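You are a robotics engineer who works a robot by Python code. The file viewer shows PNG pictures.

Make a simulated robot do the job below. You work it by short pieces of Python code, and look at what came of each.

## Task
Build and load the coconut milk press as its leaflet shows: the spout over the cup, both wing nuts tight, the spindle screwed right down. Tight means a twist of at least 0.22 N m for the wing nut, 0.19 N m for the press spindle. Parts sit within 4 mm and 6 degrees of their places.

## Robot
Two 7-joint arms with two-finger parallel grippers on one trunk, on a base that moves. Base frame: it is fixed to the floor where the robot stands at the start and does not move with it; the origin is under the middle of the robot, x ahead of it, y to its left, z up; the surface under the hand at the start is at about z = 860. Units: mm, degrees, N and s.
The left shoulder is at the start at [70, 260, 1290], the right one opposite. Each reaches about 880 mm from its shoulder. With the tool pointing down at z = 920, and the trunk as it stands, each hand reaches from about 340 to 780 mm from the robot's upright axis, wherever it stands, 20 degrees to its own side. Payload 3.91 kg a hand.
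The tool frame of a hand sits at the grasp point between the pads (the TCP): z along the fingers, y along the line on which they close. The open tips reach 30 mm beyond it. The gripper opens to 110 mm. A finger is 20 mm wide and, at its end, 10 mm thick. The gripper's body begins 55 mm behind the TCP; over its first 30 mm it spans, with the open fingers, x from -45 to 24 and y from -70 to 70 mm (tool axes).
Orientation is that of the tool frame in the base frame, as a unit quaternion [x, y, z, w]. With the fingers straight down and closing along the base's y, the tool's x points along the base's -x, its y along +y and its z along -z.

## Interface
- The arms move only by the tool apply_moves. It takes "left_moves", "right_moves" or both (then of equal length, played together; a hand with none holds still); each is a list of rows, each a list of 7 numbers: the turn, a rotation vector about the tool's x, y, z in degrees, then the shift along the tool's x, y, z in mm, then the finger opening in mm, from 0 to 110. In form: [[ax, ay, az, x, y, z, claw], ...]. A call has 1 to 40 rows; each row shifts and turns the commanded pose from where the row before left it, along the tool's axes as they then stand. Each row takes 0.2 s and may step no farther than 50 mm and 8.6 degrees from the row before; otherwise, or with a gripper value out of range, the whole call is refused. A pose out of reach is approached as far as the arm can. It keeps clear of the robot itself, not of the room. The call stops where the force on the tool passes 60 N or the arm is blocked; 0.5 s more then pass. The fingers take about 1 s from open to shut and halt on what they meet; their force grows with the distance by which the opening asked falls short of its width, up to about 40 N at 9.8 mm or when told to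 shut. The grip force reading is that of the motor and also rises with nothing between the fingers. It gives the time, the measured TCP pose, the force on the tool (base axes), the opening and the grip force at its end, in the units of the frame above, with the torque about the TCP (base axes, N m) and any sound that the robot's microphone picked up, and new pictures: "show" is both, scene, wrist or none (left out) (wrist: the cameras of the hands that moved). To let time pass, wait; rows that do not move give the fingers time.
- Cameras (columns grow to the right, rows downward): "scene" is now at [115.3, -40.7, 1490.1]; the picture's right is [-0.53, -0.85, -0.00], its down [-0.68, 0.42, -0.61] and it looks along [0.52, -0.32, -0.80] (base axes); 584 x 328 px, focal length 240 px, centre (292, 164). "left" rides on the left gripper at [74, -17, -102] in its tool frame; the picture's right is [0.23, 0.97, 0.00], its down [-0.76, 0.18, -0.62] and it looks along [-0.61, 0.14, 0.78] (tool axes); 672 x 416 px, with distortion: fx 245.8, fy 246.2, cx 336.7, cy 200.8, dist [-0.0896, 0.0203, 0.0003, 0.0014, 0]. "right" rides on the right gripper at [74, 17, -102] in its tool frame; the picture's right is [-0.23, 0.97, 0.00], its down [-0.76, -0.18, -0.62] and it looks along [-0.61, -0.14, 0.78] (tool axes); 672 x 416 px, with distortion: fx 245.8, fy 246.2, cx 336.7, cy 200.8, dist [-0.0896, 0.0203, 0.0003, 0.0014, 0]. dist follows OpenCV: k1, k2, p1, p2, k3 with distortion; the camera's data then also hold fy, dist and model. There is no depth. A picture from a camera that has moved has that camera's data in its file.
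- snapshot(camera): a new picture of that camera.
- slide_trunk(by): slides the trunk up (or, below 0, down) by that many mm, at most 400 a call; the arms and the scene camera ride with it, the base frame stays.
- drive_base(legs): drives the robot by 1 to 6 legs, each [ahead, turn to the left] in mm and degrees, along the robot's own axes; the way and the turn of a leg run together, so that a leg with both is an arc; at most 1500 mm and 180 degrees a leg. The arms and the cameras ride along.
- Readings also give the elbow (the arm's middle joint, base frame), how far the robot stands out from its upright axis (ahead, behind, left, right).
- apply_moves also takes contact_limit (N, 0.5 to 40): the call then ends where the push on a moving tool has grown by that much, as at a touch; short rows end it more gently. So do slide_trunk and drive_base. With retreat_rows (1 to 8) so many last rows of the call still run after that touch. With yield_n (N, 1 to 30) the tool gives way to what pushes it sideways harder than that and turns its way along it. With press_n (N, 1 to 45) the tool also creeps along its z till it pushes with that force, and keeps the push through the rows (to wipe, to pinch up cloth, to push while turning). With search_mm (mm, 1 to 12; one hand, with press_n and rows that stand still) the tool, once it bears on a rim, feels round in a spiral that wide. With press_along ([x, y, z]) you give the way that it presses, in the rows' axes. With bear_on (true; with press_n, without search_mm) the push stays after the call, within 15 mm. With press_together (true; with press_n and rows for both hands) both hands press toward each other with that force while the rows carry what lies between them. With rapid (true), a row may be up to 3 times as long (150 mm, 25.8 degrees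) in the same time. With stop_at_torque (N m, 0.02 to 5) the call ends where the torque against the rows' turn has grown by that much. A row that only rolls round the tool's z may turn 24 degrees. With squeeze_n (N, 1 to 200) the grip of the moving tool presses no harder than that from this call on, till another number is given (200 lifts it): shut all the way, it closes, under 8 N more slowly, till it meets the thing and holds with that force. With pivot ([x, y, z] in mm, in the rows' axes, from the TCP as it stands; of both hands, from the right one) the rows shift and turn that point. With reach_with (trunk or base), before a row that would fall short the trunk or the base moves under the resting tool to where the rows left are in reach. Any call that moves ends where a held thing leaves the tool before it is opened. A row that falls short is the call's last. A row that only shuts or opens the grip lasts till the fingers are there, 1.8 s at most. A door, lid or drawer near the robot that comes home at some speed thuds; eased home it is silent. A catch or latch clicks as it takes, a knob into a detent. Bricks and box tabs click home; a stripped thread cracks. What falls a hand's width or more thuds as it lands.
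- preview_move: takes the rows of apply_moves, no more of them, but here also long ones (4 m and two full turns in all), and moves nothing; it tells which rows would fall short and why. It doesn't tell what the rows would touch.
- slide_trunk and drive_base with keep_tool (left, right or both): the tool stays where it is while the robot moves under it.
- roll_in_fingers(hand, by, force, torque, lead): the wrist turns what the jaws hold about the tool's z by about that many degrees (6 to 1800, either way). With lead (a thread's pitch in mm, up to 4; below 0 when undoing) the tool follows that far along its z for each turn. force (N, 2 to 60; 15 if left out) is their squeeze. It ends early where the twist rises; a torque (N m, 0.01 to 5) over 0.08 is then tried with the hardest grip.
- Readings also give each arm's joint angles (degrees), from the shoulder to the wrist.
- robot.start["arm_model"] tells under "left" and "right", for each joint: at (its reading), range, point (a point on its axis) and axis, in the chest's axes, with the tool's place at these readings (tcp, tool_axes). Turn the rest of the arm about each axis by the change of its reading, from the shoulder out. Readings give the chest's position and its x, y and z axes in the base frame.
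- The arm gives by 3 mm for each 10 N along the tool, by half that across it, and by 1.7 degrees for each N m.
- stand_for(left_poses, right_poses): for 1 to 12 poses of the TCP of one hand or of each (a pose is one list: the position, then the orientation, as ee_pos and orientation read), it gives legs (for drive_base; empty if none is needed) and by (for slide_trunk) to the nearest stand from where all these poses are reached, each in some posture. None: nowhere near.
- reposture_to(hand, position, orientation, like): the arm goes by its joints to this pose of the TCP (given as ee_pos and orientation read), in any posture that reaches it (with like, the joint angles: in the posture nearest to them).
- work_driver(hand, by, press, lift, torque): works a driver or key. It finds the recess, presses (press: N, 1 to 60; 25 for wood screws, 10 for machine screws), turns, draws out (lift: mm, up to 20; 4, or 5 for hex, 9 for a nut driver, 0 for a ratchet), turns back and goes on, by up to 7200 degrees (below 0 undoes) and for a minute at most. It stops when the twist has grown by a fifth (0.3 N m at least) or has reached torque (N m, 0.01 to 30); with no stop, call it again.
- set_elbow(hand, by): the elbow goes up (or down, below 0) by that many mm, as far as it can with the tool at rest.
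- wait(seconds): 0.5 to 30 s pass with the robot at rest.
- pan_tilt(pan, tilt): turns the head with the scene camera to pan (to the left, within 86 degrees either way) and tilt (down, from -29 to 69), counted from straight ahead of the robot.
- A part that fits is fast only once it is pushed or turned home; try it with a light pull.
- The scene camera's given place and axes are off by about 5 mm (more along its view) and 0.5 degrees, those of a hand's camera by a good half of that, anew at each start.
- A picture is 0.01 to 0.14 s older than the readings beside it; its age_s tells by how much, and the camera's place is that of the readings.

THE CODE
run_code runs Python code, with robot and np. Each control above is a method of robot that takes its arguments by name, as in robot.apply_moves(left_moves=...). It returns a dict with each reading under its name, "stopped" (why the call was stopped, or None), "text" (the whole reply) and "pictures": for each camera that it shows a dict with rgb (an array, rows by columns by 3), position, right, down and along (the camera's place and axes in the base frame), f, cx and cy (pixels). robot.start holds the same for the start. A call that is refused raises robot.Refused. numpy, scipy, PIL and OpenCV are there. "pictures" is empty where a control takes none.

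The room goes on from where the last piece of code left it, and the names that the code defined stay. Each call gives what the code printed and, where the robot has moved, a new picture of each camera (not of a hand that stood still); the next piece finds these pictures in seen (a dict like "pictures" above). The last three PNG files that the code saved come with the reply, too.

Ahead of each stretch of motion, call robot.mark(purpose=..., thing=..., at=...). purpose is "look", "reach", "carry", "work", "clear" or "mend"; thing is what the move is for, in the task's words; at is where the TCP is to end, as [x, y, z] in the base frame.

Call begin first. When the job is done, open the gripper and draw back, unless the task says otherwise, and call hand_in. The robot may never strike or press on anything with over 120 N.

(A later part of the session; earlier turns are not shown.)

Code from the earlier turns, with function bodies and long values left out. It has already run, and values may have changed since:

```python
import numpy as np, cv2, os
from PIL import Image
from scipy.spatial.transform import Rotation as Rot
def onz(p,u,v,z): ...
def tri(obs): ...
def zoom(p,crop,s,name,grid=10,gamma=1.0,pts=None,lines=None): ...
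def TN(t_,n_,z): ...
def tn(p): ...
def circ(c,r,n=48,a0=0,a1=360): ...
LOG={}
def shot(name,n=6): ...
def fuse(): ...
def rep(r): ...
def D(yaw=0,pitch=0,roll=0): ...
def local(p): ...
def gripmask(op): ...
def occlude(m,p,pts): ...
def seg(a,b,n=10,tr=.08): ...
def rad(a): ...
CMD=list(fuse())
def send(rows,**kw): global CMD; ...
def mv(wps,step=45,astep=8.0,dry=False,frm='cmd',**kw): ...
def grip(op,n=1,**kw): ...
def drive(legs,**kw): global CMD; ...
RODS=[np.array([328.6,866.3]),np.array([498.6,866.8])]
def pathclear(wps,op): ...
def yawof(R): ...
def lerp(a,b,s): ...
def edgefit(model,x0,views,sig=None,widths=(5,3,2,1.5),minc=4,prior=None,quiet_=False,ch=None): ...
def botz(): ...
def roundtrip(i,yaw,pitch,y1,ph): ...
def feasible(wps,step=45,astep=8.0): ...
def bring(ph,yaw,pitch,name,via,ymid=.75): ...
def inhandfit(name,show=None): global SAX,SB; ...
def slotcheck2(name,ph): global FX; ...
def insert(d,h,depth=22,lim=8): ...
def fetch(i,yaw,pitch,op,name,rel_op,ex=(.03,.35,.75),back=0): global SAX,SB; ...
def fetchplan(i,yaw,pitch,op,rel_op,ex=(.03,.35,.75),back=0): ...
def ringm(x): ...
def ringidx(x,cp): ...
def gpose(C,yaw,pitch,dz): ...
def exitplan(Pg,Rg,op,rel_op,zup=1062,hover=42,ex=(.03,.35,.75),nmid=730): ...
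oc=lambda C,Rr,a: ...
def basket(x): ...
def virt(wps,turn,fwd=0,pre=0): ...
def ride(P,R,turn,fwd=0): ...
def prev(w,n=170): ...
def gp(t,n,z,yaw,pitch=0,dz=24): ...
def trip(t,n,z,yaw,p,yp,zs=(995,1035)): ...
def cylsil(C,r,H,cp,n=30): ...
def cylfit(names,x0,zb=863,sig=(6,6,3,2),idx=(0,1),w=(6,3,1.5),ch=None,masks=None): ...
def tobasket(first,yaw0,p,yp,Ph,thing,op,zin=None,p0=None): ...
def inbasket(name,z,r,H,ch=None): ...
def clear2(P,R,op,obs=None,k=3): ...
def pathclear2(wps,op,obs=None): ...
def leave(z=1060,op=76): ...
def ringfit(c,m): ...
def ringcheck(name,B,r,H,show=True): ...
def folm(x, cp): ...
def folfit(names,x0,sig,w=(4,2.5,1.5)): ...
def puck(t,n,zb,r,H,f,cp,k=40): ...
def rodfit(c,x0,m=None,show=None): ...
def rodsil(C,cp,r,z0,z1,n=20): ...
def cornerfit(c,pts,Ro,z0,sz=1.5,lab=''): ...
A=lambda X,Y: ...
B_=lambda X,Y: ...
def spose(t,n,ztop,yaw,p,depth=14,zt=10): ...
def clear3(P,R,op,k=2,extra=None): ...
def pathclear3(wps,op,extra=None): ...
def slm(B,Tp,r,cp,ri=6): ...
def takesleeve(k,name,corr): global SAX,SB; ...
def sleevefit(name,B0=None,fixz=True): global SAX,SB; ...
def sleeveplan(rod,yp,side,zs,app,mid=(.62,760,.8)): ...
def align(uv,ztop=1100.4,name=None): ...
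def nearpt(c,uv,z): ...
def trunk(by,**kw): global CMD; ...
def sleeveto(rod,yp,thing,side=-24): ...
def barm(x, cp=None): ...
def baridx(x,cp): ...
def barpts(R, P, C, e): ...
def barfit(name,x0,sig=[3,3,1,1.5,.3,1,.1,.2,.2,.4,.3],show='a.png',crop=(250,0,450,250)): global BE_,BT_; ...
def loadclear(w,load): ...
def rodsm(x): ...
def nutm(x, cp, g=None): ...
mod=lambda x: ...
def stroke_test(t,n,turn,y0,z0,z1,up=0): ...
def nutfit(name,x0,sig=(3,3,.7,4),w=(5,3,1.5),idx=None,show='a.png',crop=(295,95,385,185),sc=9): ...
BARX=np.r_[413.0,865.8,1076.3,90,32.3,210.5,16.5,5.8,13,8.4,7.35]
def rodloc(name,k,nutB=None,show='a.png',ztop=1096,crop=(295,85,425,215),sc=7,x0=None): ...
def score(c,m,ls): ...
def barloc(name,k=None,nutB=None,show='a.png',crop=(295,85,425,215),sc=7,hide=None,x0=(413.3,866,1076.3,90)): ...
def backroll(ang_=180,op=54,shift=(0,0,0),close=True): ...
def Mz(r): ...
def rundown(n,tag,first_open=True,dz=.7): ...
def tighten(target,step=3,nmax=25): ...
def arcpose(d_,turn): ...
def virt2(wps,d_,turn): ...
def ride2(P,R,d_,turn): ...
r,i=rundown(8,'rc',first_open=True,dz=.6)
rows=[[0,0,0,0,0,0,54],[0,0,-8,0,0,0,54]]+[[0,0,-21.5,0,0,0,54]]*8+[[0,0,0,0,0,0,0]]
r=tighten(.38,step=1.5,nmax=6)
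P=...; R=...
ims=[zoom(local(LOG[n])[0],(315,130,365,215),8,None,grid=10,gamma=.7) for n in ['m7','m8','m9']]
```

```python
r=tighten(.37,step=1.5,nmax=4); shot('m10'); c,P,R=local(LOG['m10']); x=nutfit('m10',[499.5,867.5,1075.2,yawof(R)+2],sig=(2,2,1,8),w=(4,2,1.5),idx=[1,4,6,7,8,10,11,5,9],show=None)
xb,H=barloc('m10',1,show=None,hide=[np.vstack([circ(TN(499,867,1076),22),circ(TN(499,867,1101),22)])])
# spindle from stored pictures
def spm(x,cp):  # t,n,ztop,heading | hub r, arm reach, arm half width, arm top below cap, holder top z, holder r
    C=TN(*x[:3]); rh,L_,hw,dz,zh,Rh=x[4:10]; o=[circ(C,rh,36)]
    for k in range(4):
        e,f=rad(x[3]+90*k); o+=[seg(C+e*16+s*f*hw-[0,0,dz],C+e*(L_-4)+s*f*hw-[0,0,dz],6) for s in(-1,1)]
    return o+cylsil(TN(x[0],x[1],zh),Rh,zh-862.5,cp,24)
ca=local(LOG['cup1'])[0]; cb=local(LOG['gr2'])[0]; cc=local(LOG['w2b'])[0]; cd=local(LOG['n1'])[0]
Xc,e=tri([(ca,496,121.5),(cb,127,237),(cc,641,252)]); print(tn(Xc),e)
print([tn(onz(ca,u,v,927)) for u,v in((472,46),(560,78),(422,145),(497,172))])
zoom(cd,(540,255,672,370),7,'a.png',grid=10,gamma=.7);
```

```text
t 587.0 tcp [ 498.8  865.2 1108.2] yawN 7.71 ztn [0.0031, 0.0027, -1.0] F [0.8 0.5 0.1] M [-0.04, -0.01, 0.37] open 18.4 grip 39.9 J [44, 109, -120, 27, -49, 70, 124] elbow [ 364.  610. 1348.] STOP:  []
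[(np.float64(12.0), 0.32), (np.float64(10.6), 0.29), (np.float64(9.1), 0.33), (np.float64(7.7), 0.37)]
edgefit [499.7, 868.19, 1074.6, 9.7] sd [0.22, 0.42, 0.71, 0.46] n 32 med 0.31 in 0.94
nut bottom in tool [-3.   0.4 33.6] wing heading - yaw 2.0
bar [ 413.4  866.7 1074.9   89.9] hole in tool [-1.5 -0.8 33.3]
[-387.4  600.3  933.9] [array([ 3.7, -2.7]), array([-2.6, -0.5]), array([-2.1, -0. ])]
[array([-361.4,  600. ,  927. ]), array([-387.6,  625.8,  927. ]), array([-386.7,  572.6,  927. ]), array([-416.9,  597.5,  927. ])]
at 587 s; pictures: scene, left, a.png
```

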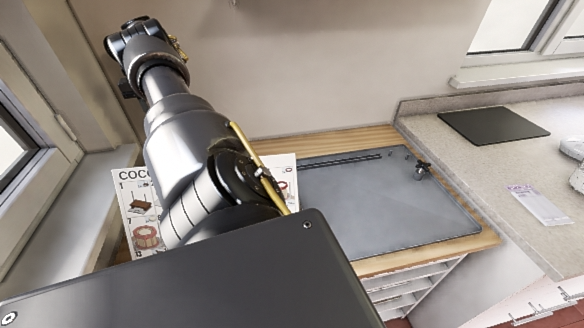

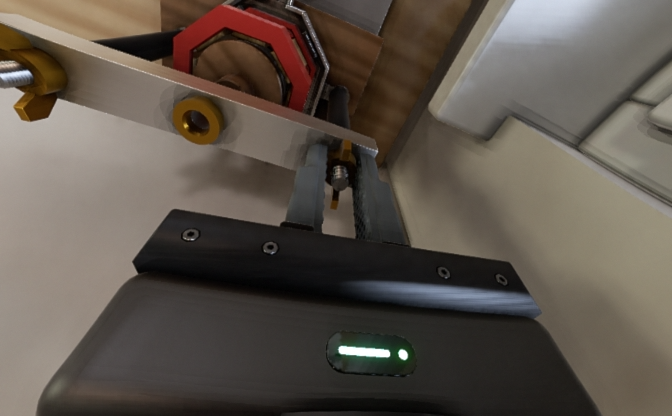

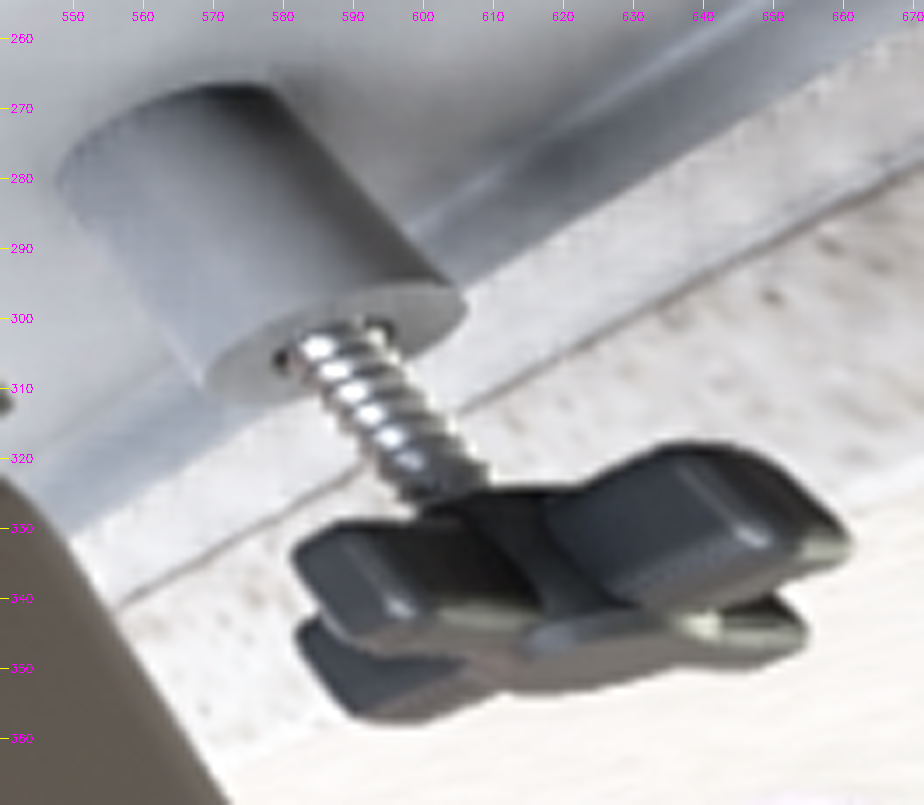

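```python
SP=np.array([-387.3,599.5,933,-1.])
P,R=CMD; out=[(P+[0,0,32],R,54,15),(TN(485,790,1128),D(-20),54,35),(TN(420,715,1035),D(-70),56)]
Pg,Rg=TN(SP[0],SP[1],933+13),D(-135+SP[3])
Pq=TN(413.3,866.5,1175)
for d_,turn in((0,-35),(0,-42),(80,-30),(120,-25),(160,-20),(200,-15),(120,-32)):
    Pr,Rr=ride2(*out[-1][:2],d_,turn); O2=arcpose(d_,turn)[1]
    w=[(Pg+TN(110,20,75),D(-120),56),(Pg+[0,0,35],Rg,56),(Pg,Rg,56),(Pg+[0,0,50],Rg,0),(Pr,Rr,0)]
    w2=[(TN(415,780,1170),D(-10),0),(Pq,D(33),0),(Pq-[0,0,35],D(33),0),(Pq-[0,0,35],D(-57),0),(Pq-[0,0,50],D(-147),0),(Pq-[0,0,55],D(-57),0),(Pq-[0,0,55],D(33),0)]
    print(d_,turn,tn(O2)[:2],tn(Pr),prev(out+virt2(w,d_,turn),110),'|',prev(out+virt2(w,d_,turn)+w2,110))
```

```text
0 -35 [280.  -10.8] [ -21.6  664.  1035. ] ok | ok
0 -42 [280.  -10.8] [-101.6  622.2 1035. ] ok | ok
80 -30 [201.6 -21.2] [ -40.   677.3 1035. ] ok | ok
120 -25 [161.4 -21.3] [ -18.4  695.7 1035. ] ok | ok
160 -20 [121.  -17.9] [   4.3  712.  1035. ] ok | ok
200 -15 [ 80.6 -11. ] [  28.   726.3 1035. ] ok | ok
120 -32 [162.9 -28.4] [-103.   661.3 1035. ] ok | ok
at 587 s; pictures: scene
```

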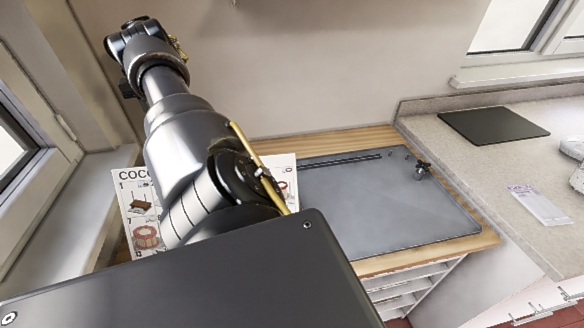

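```python
robot.mark(purpose='clear',thing='second wing nut',at=TN(420,715,1035).tolist())
r=send([[0,0,-.6,0,0,0,0],[0,0,0,0,0,0,54]])
P,R=CMD; out=[(P+[0,0,32],R,54,15),(TN(485,790,1128),D(-20),54,35),(TN(420,715,1035),D(-70),56)]
assert pathclear(out,54)>8 and pathclear3(out,54)>15
r=mv(out)
robot.mark(purpose='reach',thing='spindle',at=Pg.tolist())
r=drive([[0,-35]]); assert not r['stopped']
w=[(Pg+TN(110,20,70),D(-125),58),(Pg+[0,0,33],Rg,58,28)]; print(feasible(w),prev(w+[(Pg,Rg,56),(Pg+[0,0,50],Rg,0)]))
r=mv(w); shot('sp0'); c,P,R=local(LOG['sp0']); zoom(c,(260,70,420,225),6,'a.png',grid=10,gamma=.6);
```

```text
t 587.9 tcp [ 498.6  865.3 1108.3] yawN 7.61 ztn [0.0011, 0.0041, -1.0] F [-0.5 -0.4  0. ] M [0.01, -0.04, 0.01] open 53.6 grip 0.1 J [44, 109, -121, 27, -48, 70, 124] elbow [ 369.  609. 1347.] STOP:  []
   meas-cmd [-0.3  0.1  0.1] [-0.08, -0.11, -0.71]
clearance (21, 'fing/rodL', [499.0, 865.0, 1119.0])
room clearance (38, 'wrist/wall', [499.0, 865.0, 1119.0])
t 591.2 tcp [ 419.4  715.6 1033.5] yawN -70.79 ztn [-0.0024, -0.0014, -1.0] F [0.7 0.6 0.8] M [-0.03, -0.02, -0.03] open 55.6 grip 0.0 J [54, 135, -102, 96, -49, 20, 68] elbow [ 479.  520. 1429.] STOP:  []
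   meas-cmd [-0.6  0.6 -1.5] [0.08, -0.14, -0.79]
t 593.7 tcp [ -23.7  664.  1034.7] yawN -105.84 ztn [-0.0012, -0.0027, -1.0] F [-0.1  0.4  0.6] M [0.01, 0.02, 0.01] open 55.6 grip 0.0 J [54, 135, -102, 96, -49, 21, 68] elbow [ 139.  536. 1429.] STOP:  []
   base (array([ 278.2,  -12.7, 1290. ]), np.float64(-117.73102808588294))
(True, 'every row is in reach') 9 rows: left hand would fall short: row 8 (row 8: joint 1 at its end (1 is at the shoulder); short by 4.0 mm and 0.0 degrees; another posture of the arm reaches the last pose; wi
t 597.0 tcp [-386.1  592.9  978.5] yawN -136.72 ztn [-0.0008, -0.0032, -1.0] F [-0.1  0.6 -0.2] M [-0.0, -0.05, -0.02] open 57.5 grip 0.0 J [-64, 109, 5, 44, -45, 46, 57] elbow [-183.  445. 1316.] STOP:  []
   meas-cmd [ 1.2 -6.6 -0.5] [0.18, -0.04, -0.72]
at 597 s; pictures: scene, right, left, a.png
```

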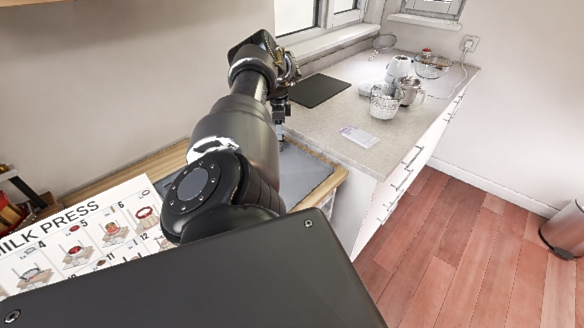

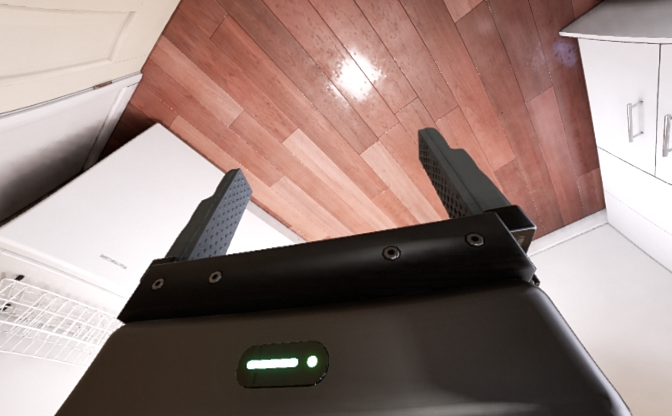

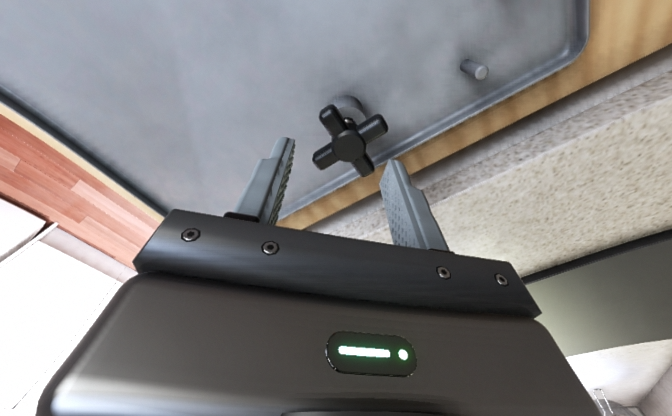

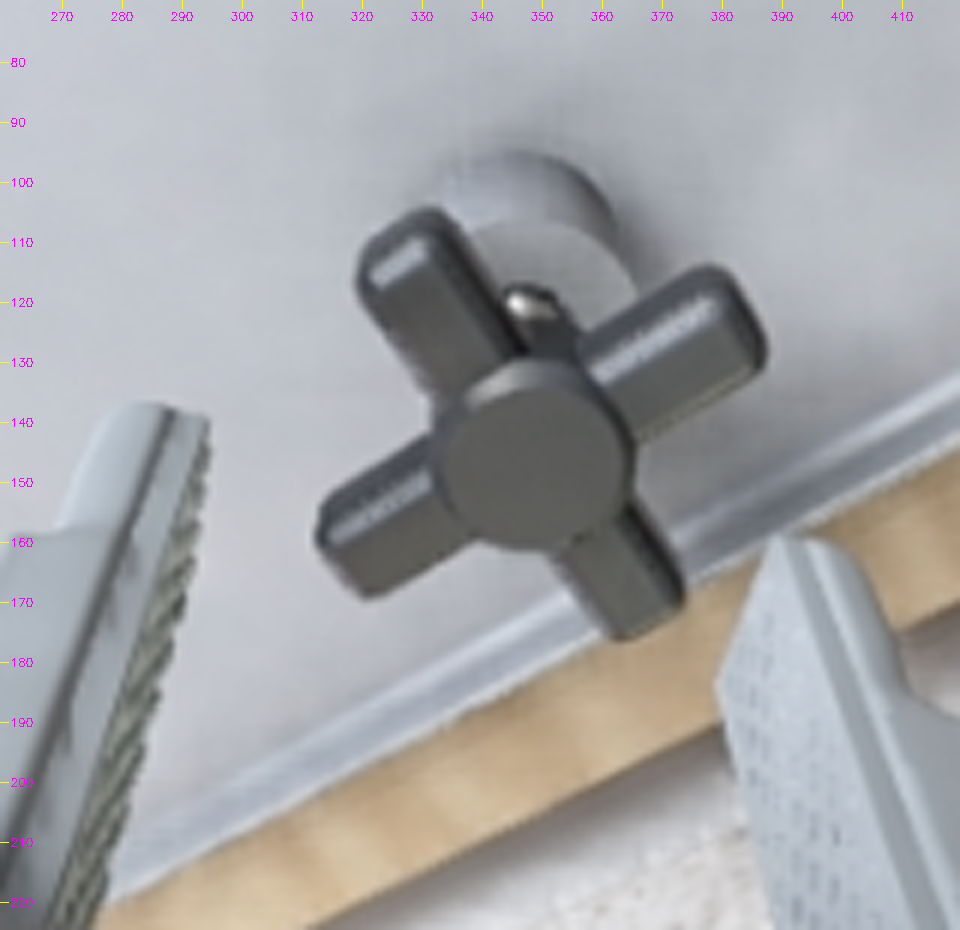

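```python
def spm(x,cp,g=None):  # t,n,ztop,heading | hub r, cap r, chamfer, reach, half width, arm top depth, arm bottom depth, fillet
    rh,rc,ch,L_,hw,d1,d2,fl=x[4:12] if g is None else g; C=TN(*x[:3]); U=np.array([0,0,1.]); o=[circ(C,rc,30),cylsil(C-U*ch,rh,0,cp,24)[0]]
    for k in range(4):
        e,f=rad(x[3]+90*k)
        for n_,a,b,half in((f,e*15,e*(L_-fl),hw),(-f,e*15,e*(L_-fl),hw),(e,-f*(hw-fl),f*(hw-fl),L_)):
            v=cp-(C+(a+b)/2+n_*half-U*d1); vn,vz=v@n_,v[2]; h=np.hypot(vn,vz); nr=(n_*vz-U*vn)/h
            q=C+n_*(half-fl)-U*(d1+fl if vn<0 else d2-fl)+nr*fl
            o.append(seg(q+a,q+b,7 if half==hw else 4))
    return o
cs=[c,ca]; mod=lambda x:spm(x[:12],cs[0]['position'])+spm(np.r_[x[12:14],x[2:12]],cs[1]['position'])
x=edgefit(mod,[-387.3,599.5,933,-1,12,10.3,2,30.5,6,2.5,16.5,3,-387.3,599.5],[(cs[0],None,list(range(14))),(cs[1],None,list(range(14,28)))],sig=[2,2,1,3,1,1,1,2,1,1,2,.7,1,1],widths=(4,2.5,1.5))
SG=x[4:12]; SP=x[:4]; L=mod(x); a=zoom(c,(300,90,400,190),6,None,grid=10,gamma=.6,lines=L[:14]); b=zoom(ca,(400,25,580,175),4,None,grid=10,gamma=.6,lines=L[14:]); Image.fromarray(np.hstack([a,b])).save('a.png')
print(R.inv().apply(TN(*SP[:3])-P),(SP[3]-yawof(R))%90)
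```

```text
edgefit [-387.08, 599.53, 933.28, -0.05, 11.83, 11.44, 0.88, 28.24, 6.03, 0.66, 12.49, 2.8, -387.54, 598.35] sd [0.29, 0.17, 0.63, 0.12, 0.14, 0.11, 0.31, 0.21, 0.13, 0.46, 0.54, 0.62, 0.41, 0.24] n 193 med 0.13 in 0.95
[ 4.3  5.3 45.2] 46.66684594298016
at 597 s; pictures: a.png
```

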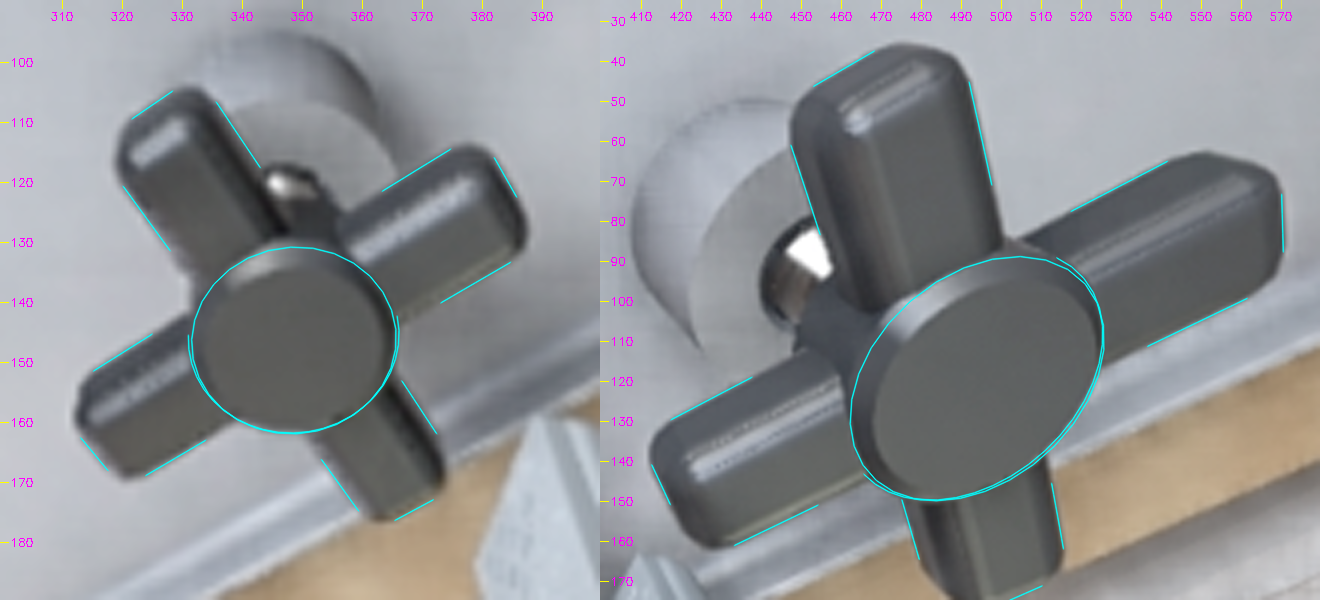

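```python
P1=CMD[0]+R.apply([4.3,5.3,0]); R1=Rot.from_euler('z',1.7,degrees=True)*CMD[1]
print(feasible([(P1,R1,54,7)]))
r=mv([(P1,R1,54,7)]); shot('sp1')
def spfit(name,x0,show='a.png',crop=(290,100,400,225),sig=(3,3,.7,3)):
    c,P,R=local(LOG[name]); mod=lambda x:spm(x,c['position'],SG)
    x=edgefit(mod,x0,[(c,gripmask(LOG[name]['open']),None)],sig=sig,widths=(5,3,1.5)); o=R.inv().apply(TN(*x[:3])-P); print('cap in tool',o,'arms - yaw %.1f'%((x[3]-yawof(R))%90))
    if show: zoom(c,crop,7,show,grid=10,gamma=.6,lines=mod(x))
    return x,o
x,o=spfit('sp1',SP)
assert np.hypot(*o[:2])<3.5
r=trunk(-float(round(o[2]-15))); grip(0,squeeze_n=30); shot('sp2'); x,o=spfit('sp2',x)
```

```text
(True, 'every row is in reach')
t 597.7 tcp [-387.3  600.   978.1] yawN -135.00 ztn [0.0003, -0.0034, -1.0] F [-0.3 -0.7  0.8] M [0.04, 0.02, -0.03] open 53.9 grip 0.1 J [-67, 109, 6, 42, -43, 48, 59] elbow [-182.  444. 1312.] STOP:  []
   meas-cmd [ 0.9 -6.2 -0.9] [0.2, 0.02, -0.7]
edgefit [-387.32, 599.64, 932.96, 0.01] sd [0.23, 0.16, 0.5, 0.26] n 99 med 0.16 in 0.96
cap in tool [-0.2 -0.2 45.2] arms - yaw 45.0
t 598.8 tcp [-387.8  599.7  949.7] yawN -135.02 ztn [-0.0005, -0.0042, -1.0] F [ 0.1  0.6 -0.6] M [0.01, 0.03, 0.03] open 53.9 grip 0.0 J [-65, 109, 2, 43, -40, 48, 62] elbow [-182.  440. 1286.] STOP:  []
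   trunk moved -29.9 meas-cmd [ 0.4 -6.6  0.6]
t 599.8 tcp [-387.8  600.2  949.3] yawN -135.03 ztn [-0.0005, -0.0043, -1.0] F [-0.4 -0.6  0.7] M [0.0, 0.01, -0.01] open 37.1 grip 26.8 J [-65, 109, 2, 43, -40, 49, 62] elbow [-182.  444. 1284.] STOP:  []
   meas-cmd [ 0.4 -6.   0.3] [0.25, -0.03, -0.73]
edgefit [-388.17, 599.94, 932.82, 0.15] sd [0.26, 0.16, 0.46, 0.32] n 73 med 0.27 in 0.89
cap in tool [-0.4  0.1 16.5] arms - yaw 45.2
at 600 s; pictures: scene, right, left, a.png
```

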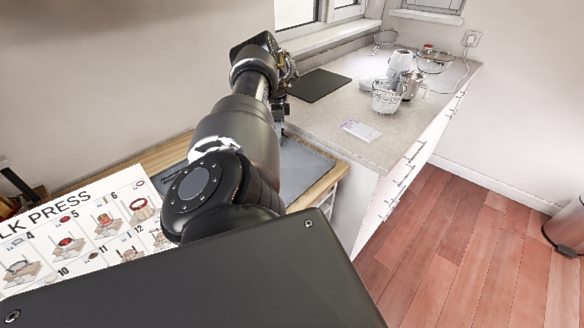

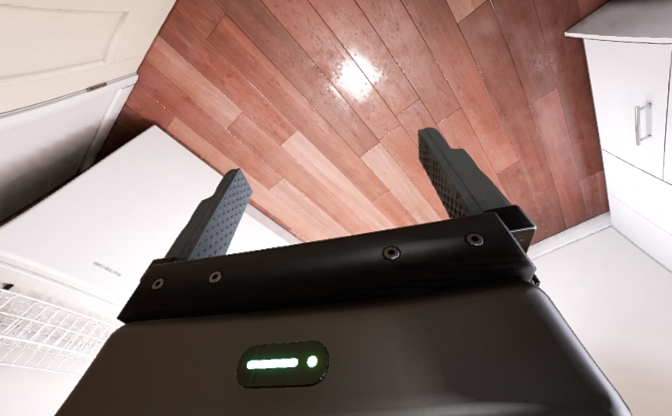

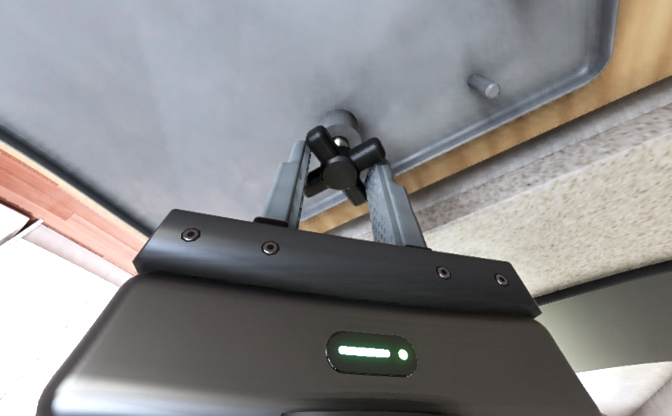

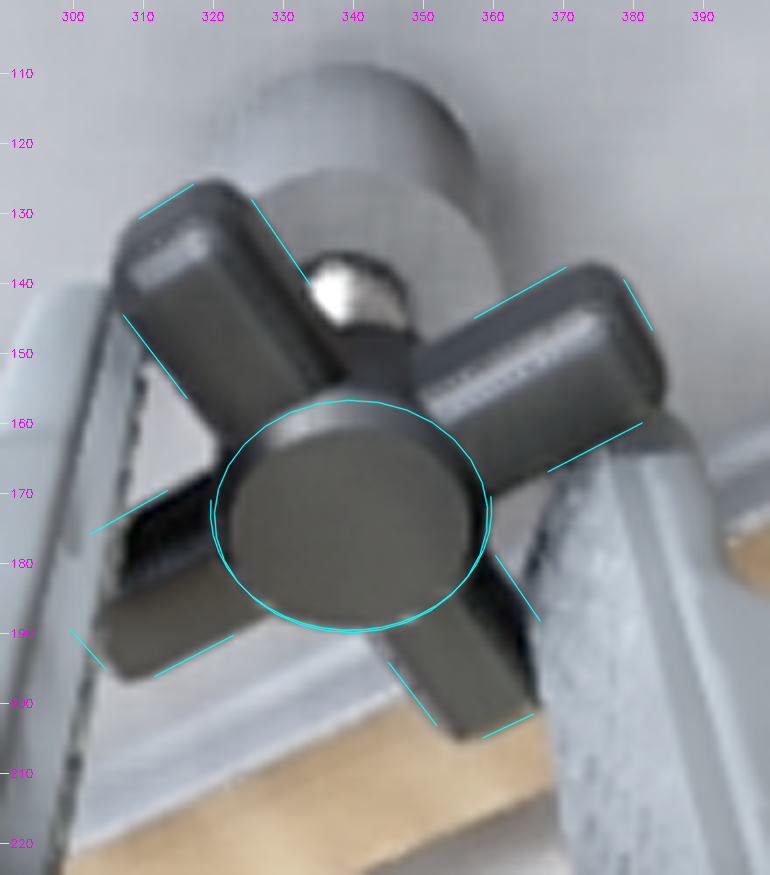

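```python
SC=np.array([-.3,.1,16.5]); ST=SC+[0,0,70.5]
Pq=TN(413.4,866.6,1084.6+8)-D(33).apply(ST)
robot.mark(purpose='carry',thing='spindle',at=(Pq-[0,0,35]).tolist())
r=trunk(60); assert not r['stopped']; CMD[0][2]=fuse()[0][2]
shot('sp3'); c,P,R=local(LOG['sp3']); zoom(c,(290,90,400,215),7,'a.png',grid=10,gamma=.6,lines=[circ(P+R.apply(ST),5)])
for turn in(25,30,35):
    hand=TN(-60,650,1035); w=[(hand,D(-95),0)]; Pr,Rr=ride2(hand,D(-95),0,turn)
    w2=[(TN(395,745,1120),D(-30),0),(TN(412,800,1182),D(10),0),(Pq,D(33),0),(Pq-[0,0,35],D(33),0),(Pq-[0,0,35],D(-57),0),(Pq-[0,0,50],D(-147),0),(Pq-[0,0,55],D(-57),0),(Pq-[0,0,55],D(33),0)]
    print(turn,tn(Pr),feasible(w)[1],prev(w+virt2(w2,0,turn)))
```

```text
t 601.1 tcp [-387.8  599.9 1008.1] yawN -135.02 ztn [0.001, -0.0044, -1.0] F [-0.8 -0.1  0. ] M [0.01, -0.0, 0.0] open 37.2 grip 26.5 J [-65, 109, 3, 43, -41, 48, 62] elbow [-184.  443. 1345.] STOP:  []
   trunk moved 58.8 meas-cmd [ 0.4 -6.3  0.2]
25 [ 251.8  731.2 1035. ] every row is in reach ok
30 [ 316.7  730.8 1035. ] every row is in reach ok
35 [ 381.3  724.7 1035. ] every row is in reach ok
at 601 s; pictures: scene, right, left, a.png
```

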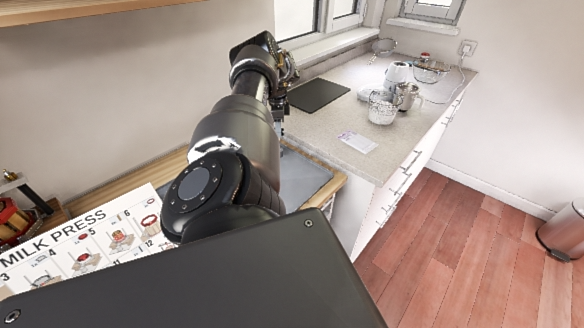

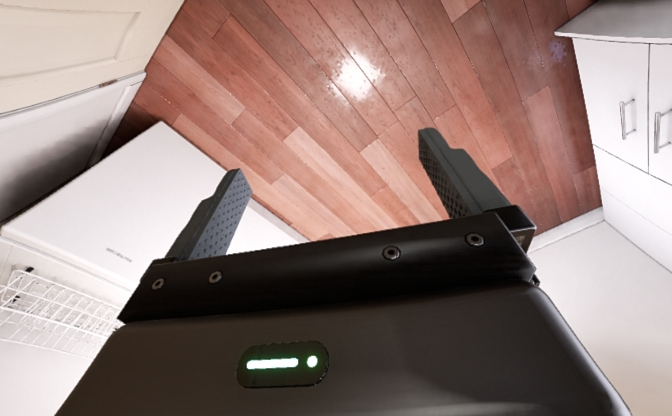

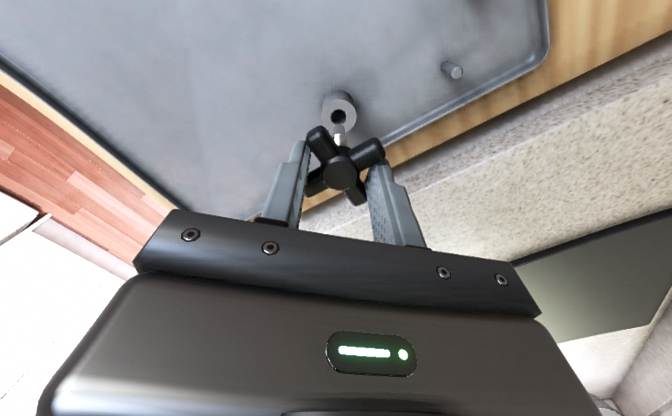

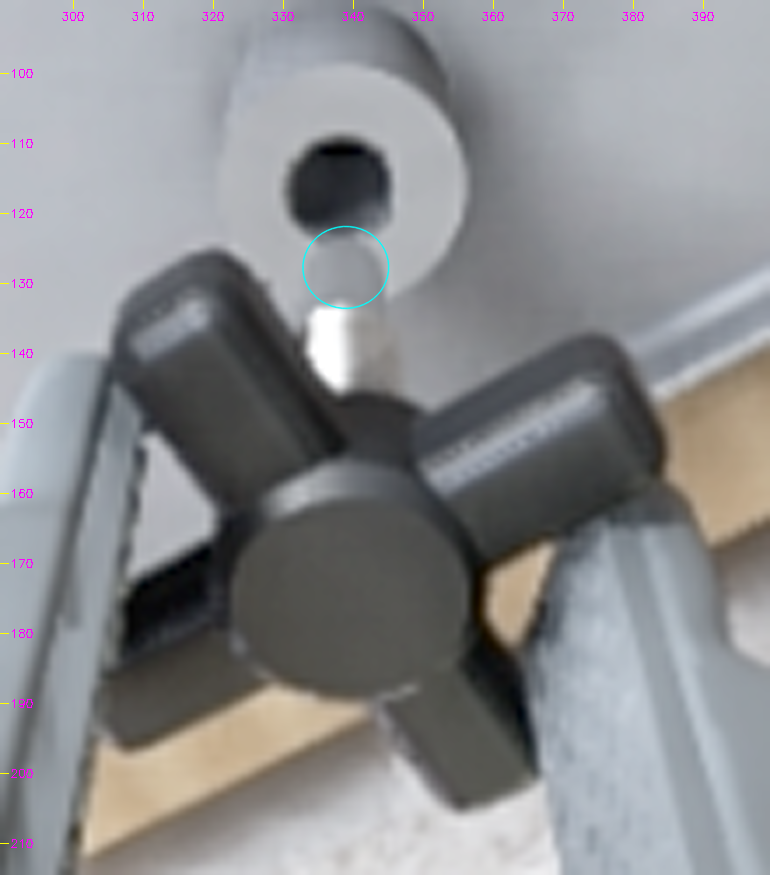

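```python
hand=TN(-60,650,1035); w=[(hand,D(-95),0)]; assert pathclear3(w,38)>15
r=mv(w); r=drive([[0,32]]); assert not r['stopped']
load=np.array([SC+[0,0,s] for s in np.linspace(0,71,8)])
w2=[(TN(395,750,1120),D(-30),0),(TN(412,805,1184),D(12),0,35),(Pq+TN(0,-15,3),D(30),0,25),(Pq,D(33),0,12)]
t_=prev(w2+[(Pq-[0,0,35],D(33),0),(Pq-[0,0,35],D(-57),0),(Pq-[0,0,50],D(-147),0),(Pq-[0,0,55],D(-57),0),(Pq-[0,0,55],D(33),0)]); print(feasible(w2),t_)
assert t_=='ok' and pathclear(w2,38)>8 and pathclear3(w2,38)>15
r=mv(w2); shot('sp4'); c,P,R=local(LOG['sp4'])
hide=[np.vstack([circ(P+R.apply(SC),29),circ(P+R.apply(SC+[0,0,14]),29)]),np.vstack([circ(P+R.apply(SC),7),circ(P+R.apply(ST),7)])]+[np.vstack([circ(TN(*q,1076),22),circ(TN(*q,1101),22)]) for q in RODS]
xb,H=barloc('sp4',None,hide=hide,crop=(240,30,460,230),sc=4.6); print('nut-tip',tn(H+[0,0,8.4]-P-R.apply(ST)))
zoom(c,(310,100,370,160),14,'b.png',grid=5,gamma=.7,lines=[circ(P+R.apply(ST),5)]+barm(np.r_[xb,BARX[4:]])[6:8]);
```

```text
room clearance (55, 'w2/shelf', [-60.0, 650.0, 1035.0])
t 604.7 tcp [ -59.3  649.4 1037.5] yawN -95.99 ztn [0.0003, -0.0042, -1.0] F [ 0.   0.5 -1.1] M [0.0, 0.0, -0.06] open 37.0 grip 26.3 J [44, 128, -104, 97, -34, 21, 88] elbow [  79.  540. 1467.] STOP:  []
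   meas-cmd [ 0.7 -0.6  2.5] [0.24, 0.02, -0.99]
t 607.1 tcp [ 343.3  727.5 1037.3] yawN -64.04 ztn [-0.0038, -0.0046, -1.0] F [ 1.2  0.2 -0.7] M [-0.0, 0.02, 0.0] open 37.0 grip 26.9 J [44, 128, -104, 97, -34, 21, 88] elbow [ 400.  559. 1471.] STOP:  []
   base (array([ 280.3,  -12.1, 1325.5]), np.float64(-85.70135941120859))
(True, 'every row is in reach') ok
clearance (37, 'wrist/wall', [413.0, 866.0, 1180.0])
room clearance (26, 'w2/wall', [413.0, 866.0, 1180.0])
t 611.3 tcp [ 410.5  867.4 1181.6] yawN 31.79 ztn [-0.0049, -0.0063, -1.0] F [-0.3 -0.7 -0.6] M [0.0, 0.01, 0.01] open 37.0 grip 26.1 J [30, 113, -100, 35, -58, 66, 147] elbow [ 322.  605. 1428.] STOP:  []
   meas-cmd [-2.7  1.   2. ] [0.36, -0.29, -1.21]
bar [ 409.5  866.7 1076.3   89.8] hole in tool [  0.3  -0.3 105.3]
nut-tip [-0.8 -0.4 -9.9]
at 611 s; pictures: scene, right, left, a.png, b.png
```

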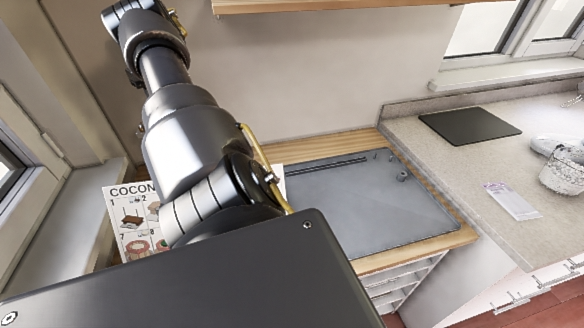

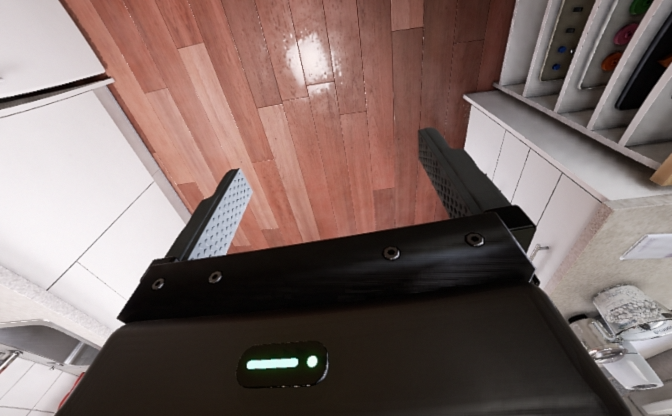

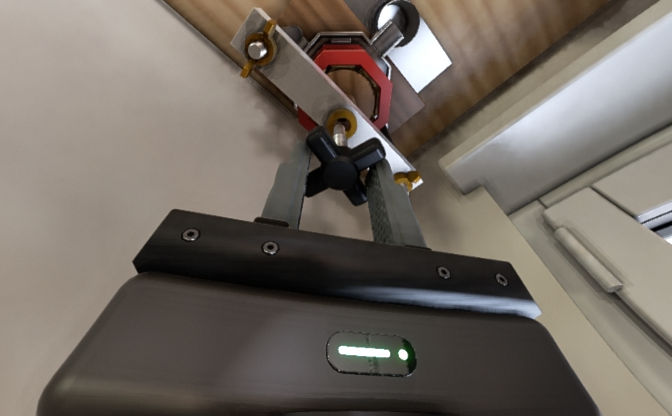

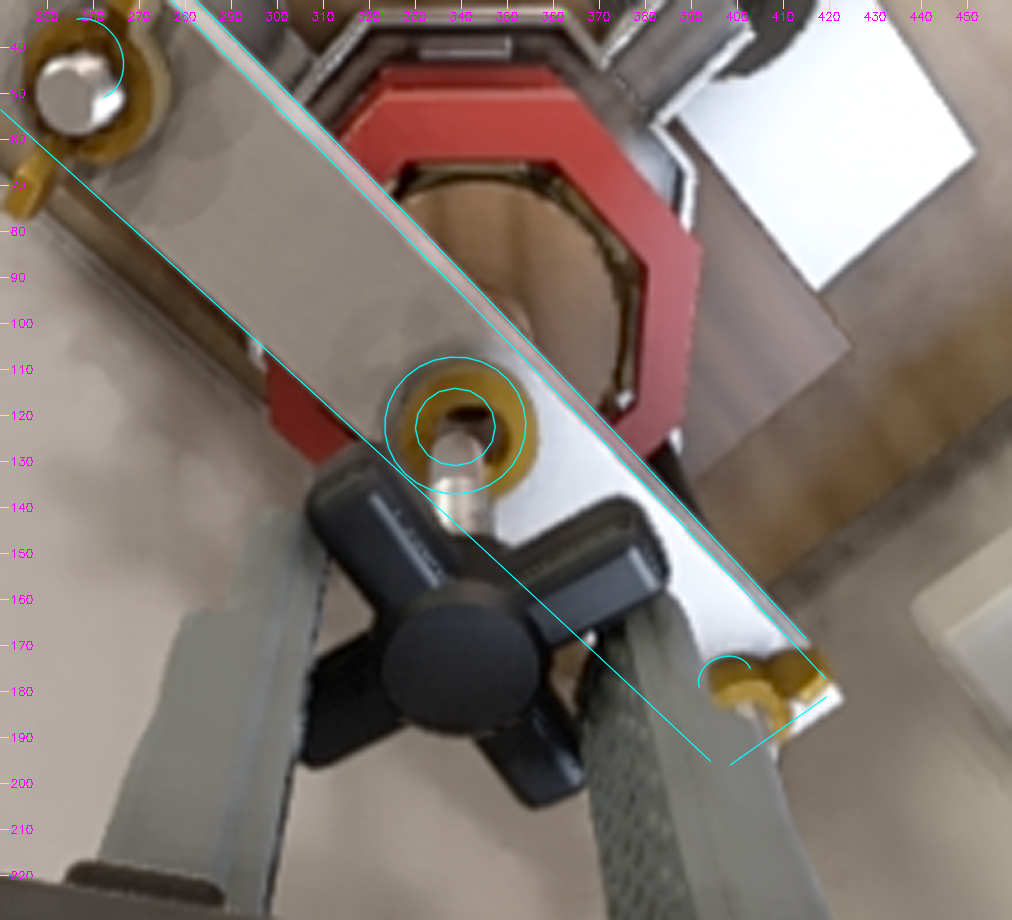

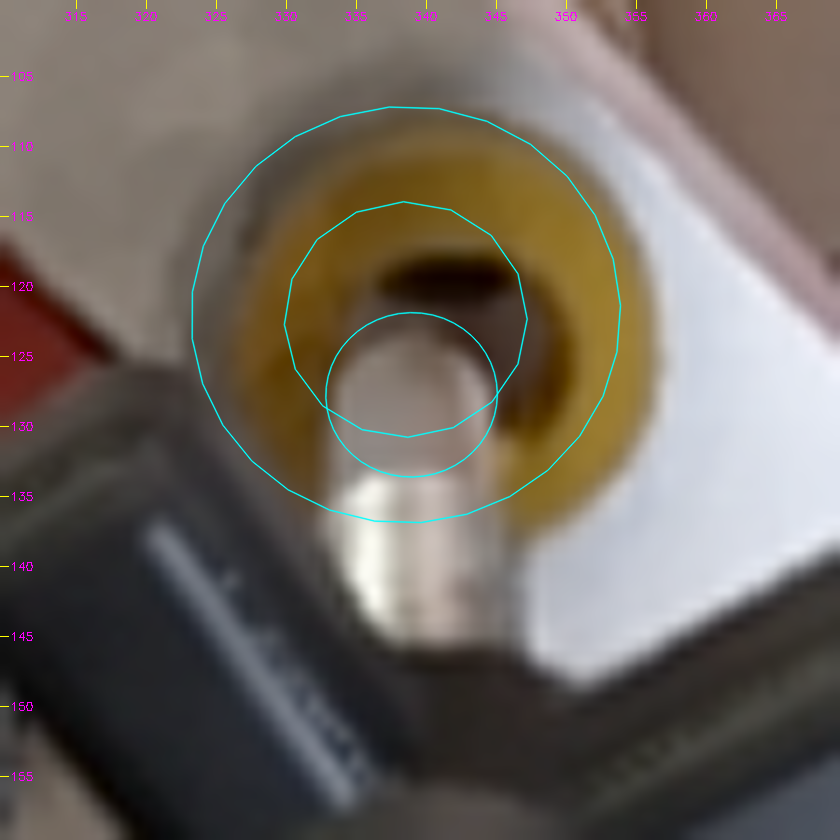

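```python
q=tn(onz(c,341.6,125.3,1084.7)); m=occlude(np.ones((416,672),np.uint8),c,np.vstack([circ(P+R.apply(SC),6.5),circ(P+R.apply(ST),5)]))
x=edgefit(lambda x:[circ(TN(*x),13,40),circ(TN(*x),7.35,30)],q,[(c,m,None)],sig=[2,2,.5],widths=(2,1.5))
dd=(TN(*x)-P-R.apply(ST))*[1,1,0]; print(q,'nut-tip',tn(dd)); assert np.linalg.norm(dd)<5
Z=Rot.from_rotvec(np.cross(R.apply([0,0,-1]),[0,0,1.])); R1=Z*CMD[1]; P1=CMD[0]+CMD[1].apply(ST)+dd-R1.apply(ST)
r=mv([(P1-[0,0,5],R1,0,2.5),(P1-[0,0,58],R1,0,3)],contact_limit=4); shot('sp5'); c,P,R=local(LOG['sp5']); print('tip',tn(P+R.apply(ST)))
zoom(c,(280,90,410,215),7,'a.png',grid=10,gamma=.6);
```

```text
edgefit [413.7, 866.67, 1084.63] sd [0.22, 0.23, 0.49] n 33 med 0.19 in 0.94
[ 413.1  866.6 1084.7] nut-tip [ 3.4 -0.4 -0. ]
t 615.3 tcp [ 412.6  865.9 1139.3] yawN 31.97 ztn [0.0011, 0.0025, -1.0] F [ 1.6 -4.4 -2.7] M [-0.02, -0.0, 0.02] open 37.1 grip 26.3 J [40, 112, -103, 37, -60, 57, 147] elbow [ 334.  608. 1410.] STOP: stopped in row 17 (left hand): the force on the tool changed by as much as was asked; the commanded pose now l []
   meas-cmd [-3.6  0.4 -0. ] [0.22, -0.21, -1.03]
tip [ 412.9  866.3 1052.3]
at 615 s; pictures: scene, left, a.png
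```

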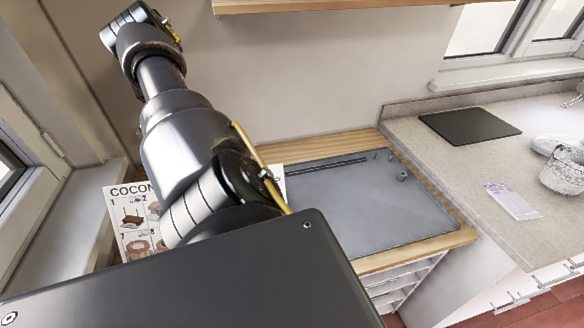

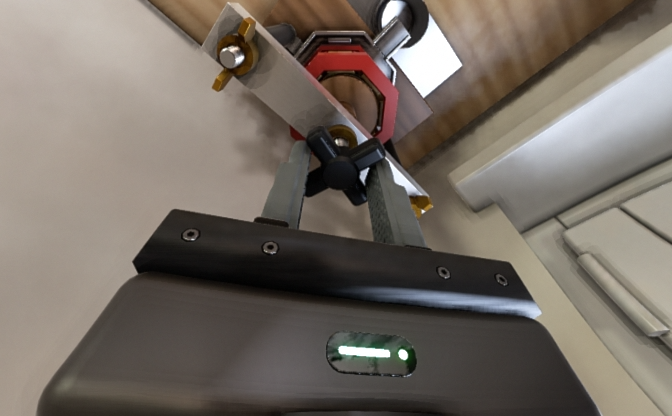

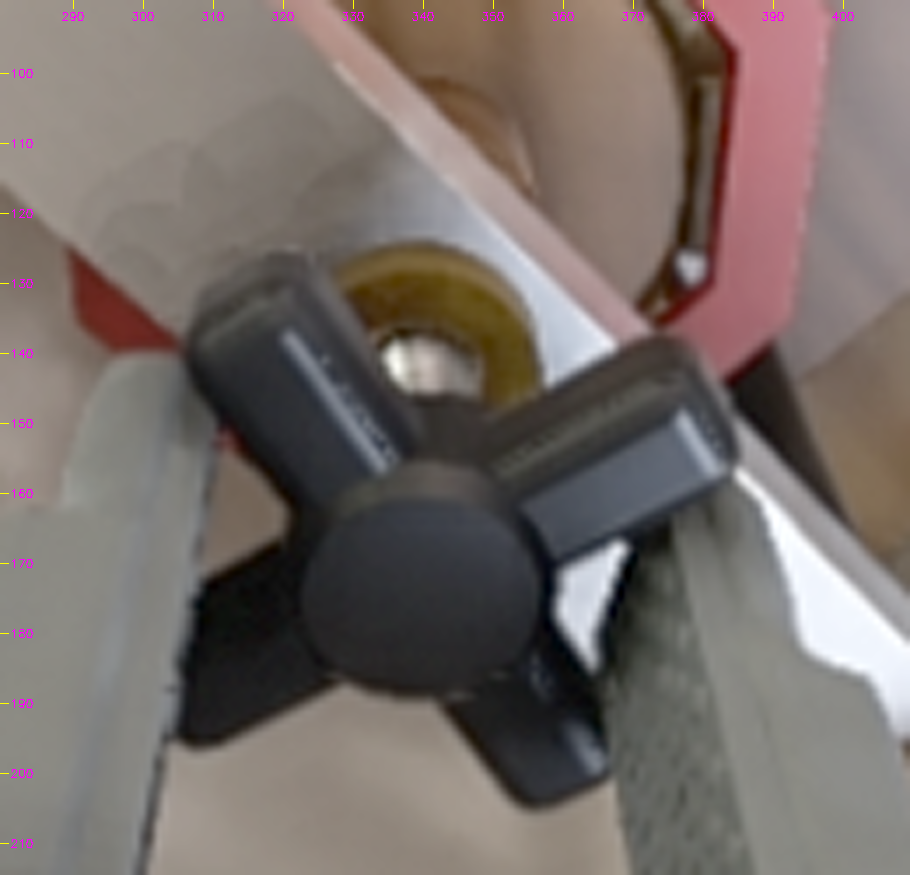

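```python
robot.mark(purpose='work',thing='spindle',at=(CMD[0]-[0,0,14]).tolist())
rows=[[0,0,22.5,0,0,0,0]]*8; assert 'every row' in robot.preview_move(left_moves=rows)['text']
r=send(rows,press_n=4,stop_at_torque=.12); shot('sp6'); c,P,R=local(LOG['sp6']); print('tip',tn(P+R.apply(ST))); zoom(c,(280,90,410,215),7,'a.png',grid=10,gamma=.6);
```

```text
t 617.4 tcp [ 413.2  866.6 1137. ] yawN -147.92 ztn [-0.0009, -0.0007, -1.0] F [-0.3 -1.7  3.3] M [0.23, -0.12, 0.06] open 36.8 grip 26.4 J [24, 117, -122, 54, 10, 60, 23] elbow [ 328.  595. 1452.] STOP:  []
   meas-cmd [0. 0. 0.] [0.0, 0.0, 0.0]
tip [ 412.9  866.3 1050. ]
at 617 s; pictures: scene, left, a.png
```

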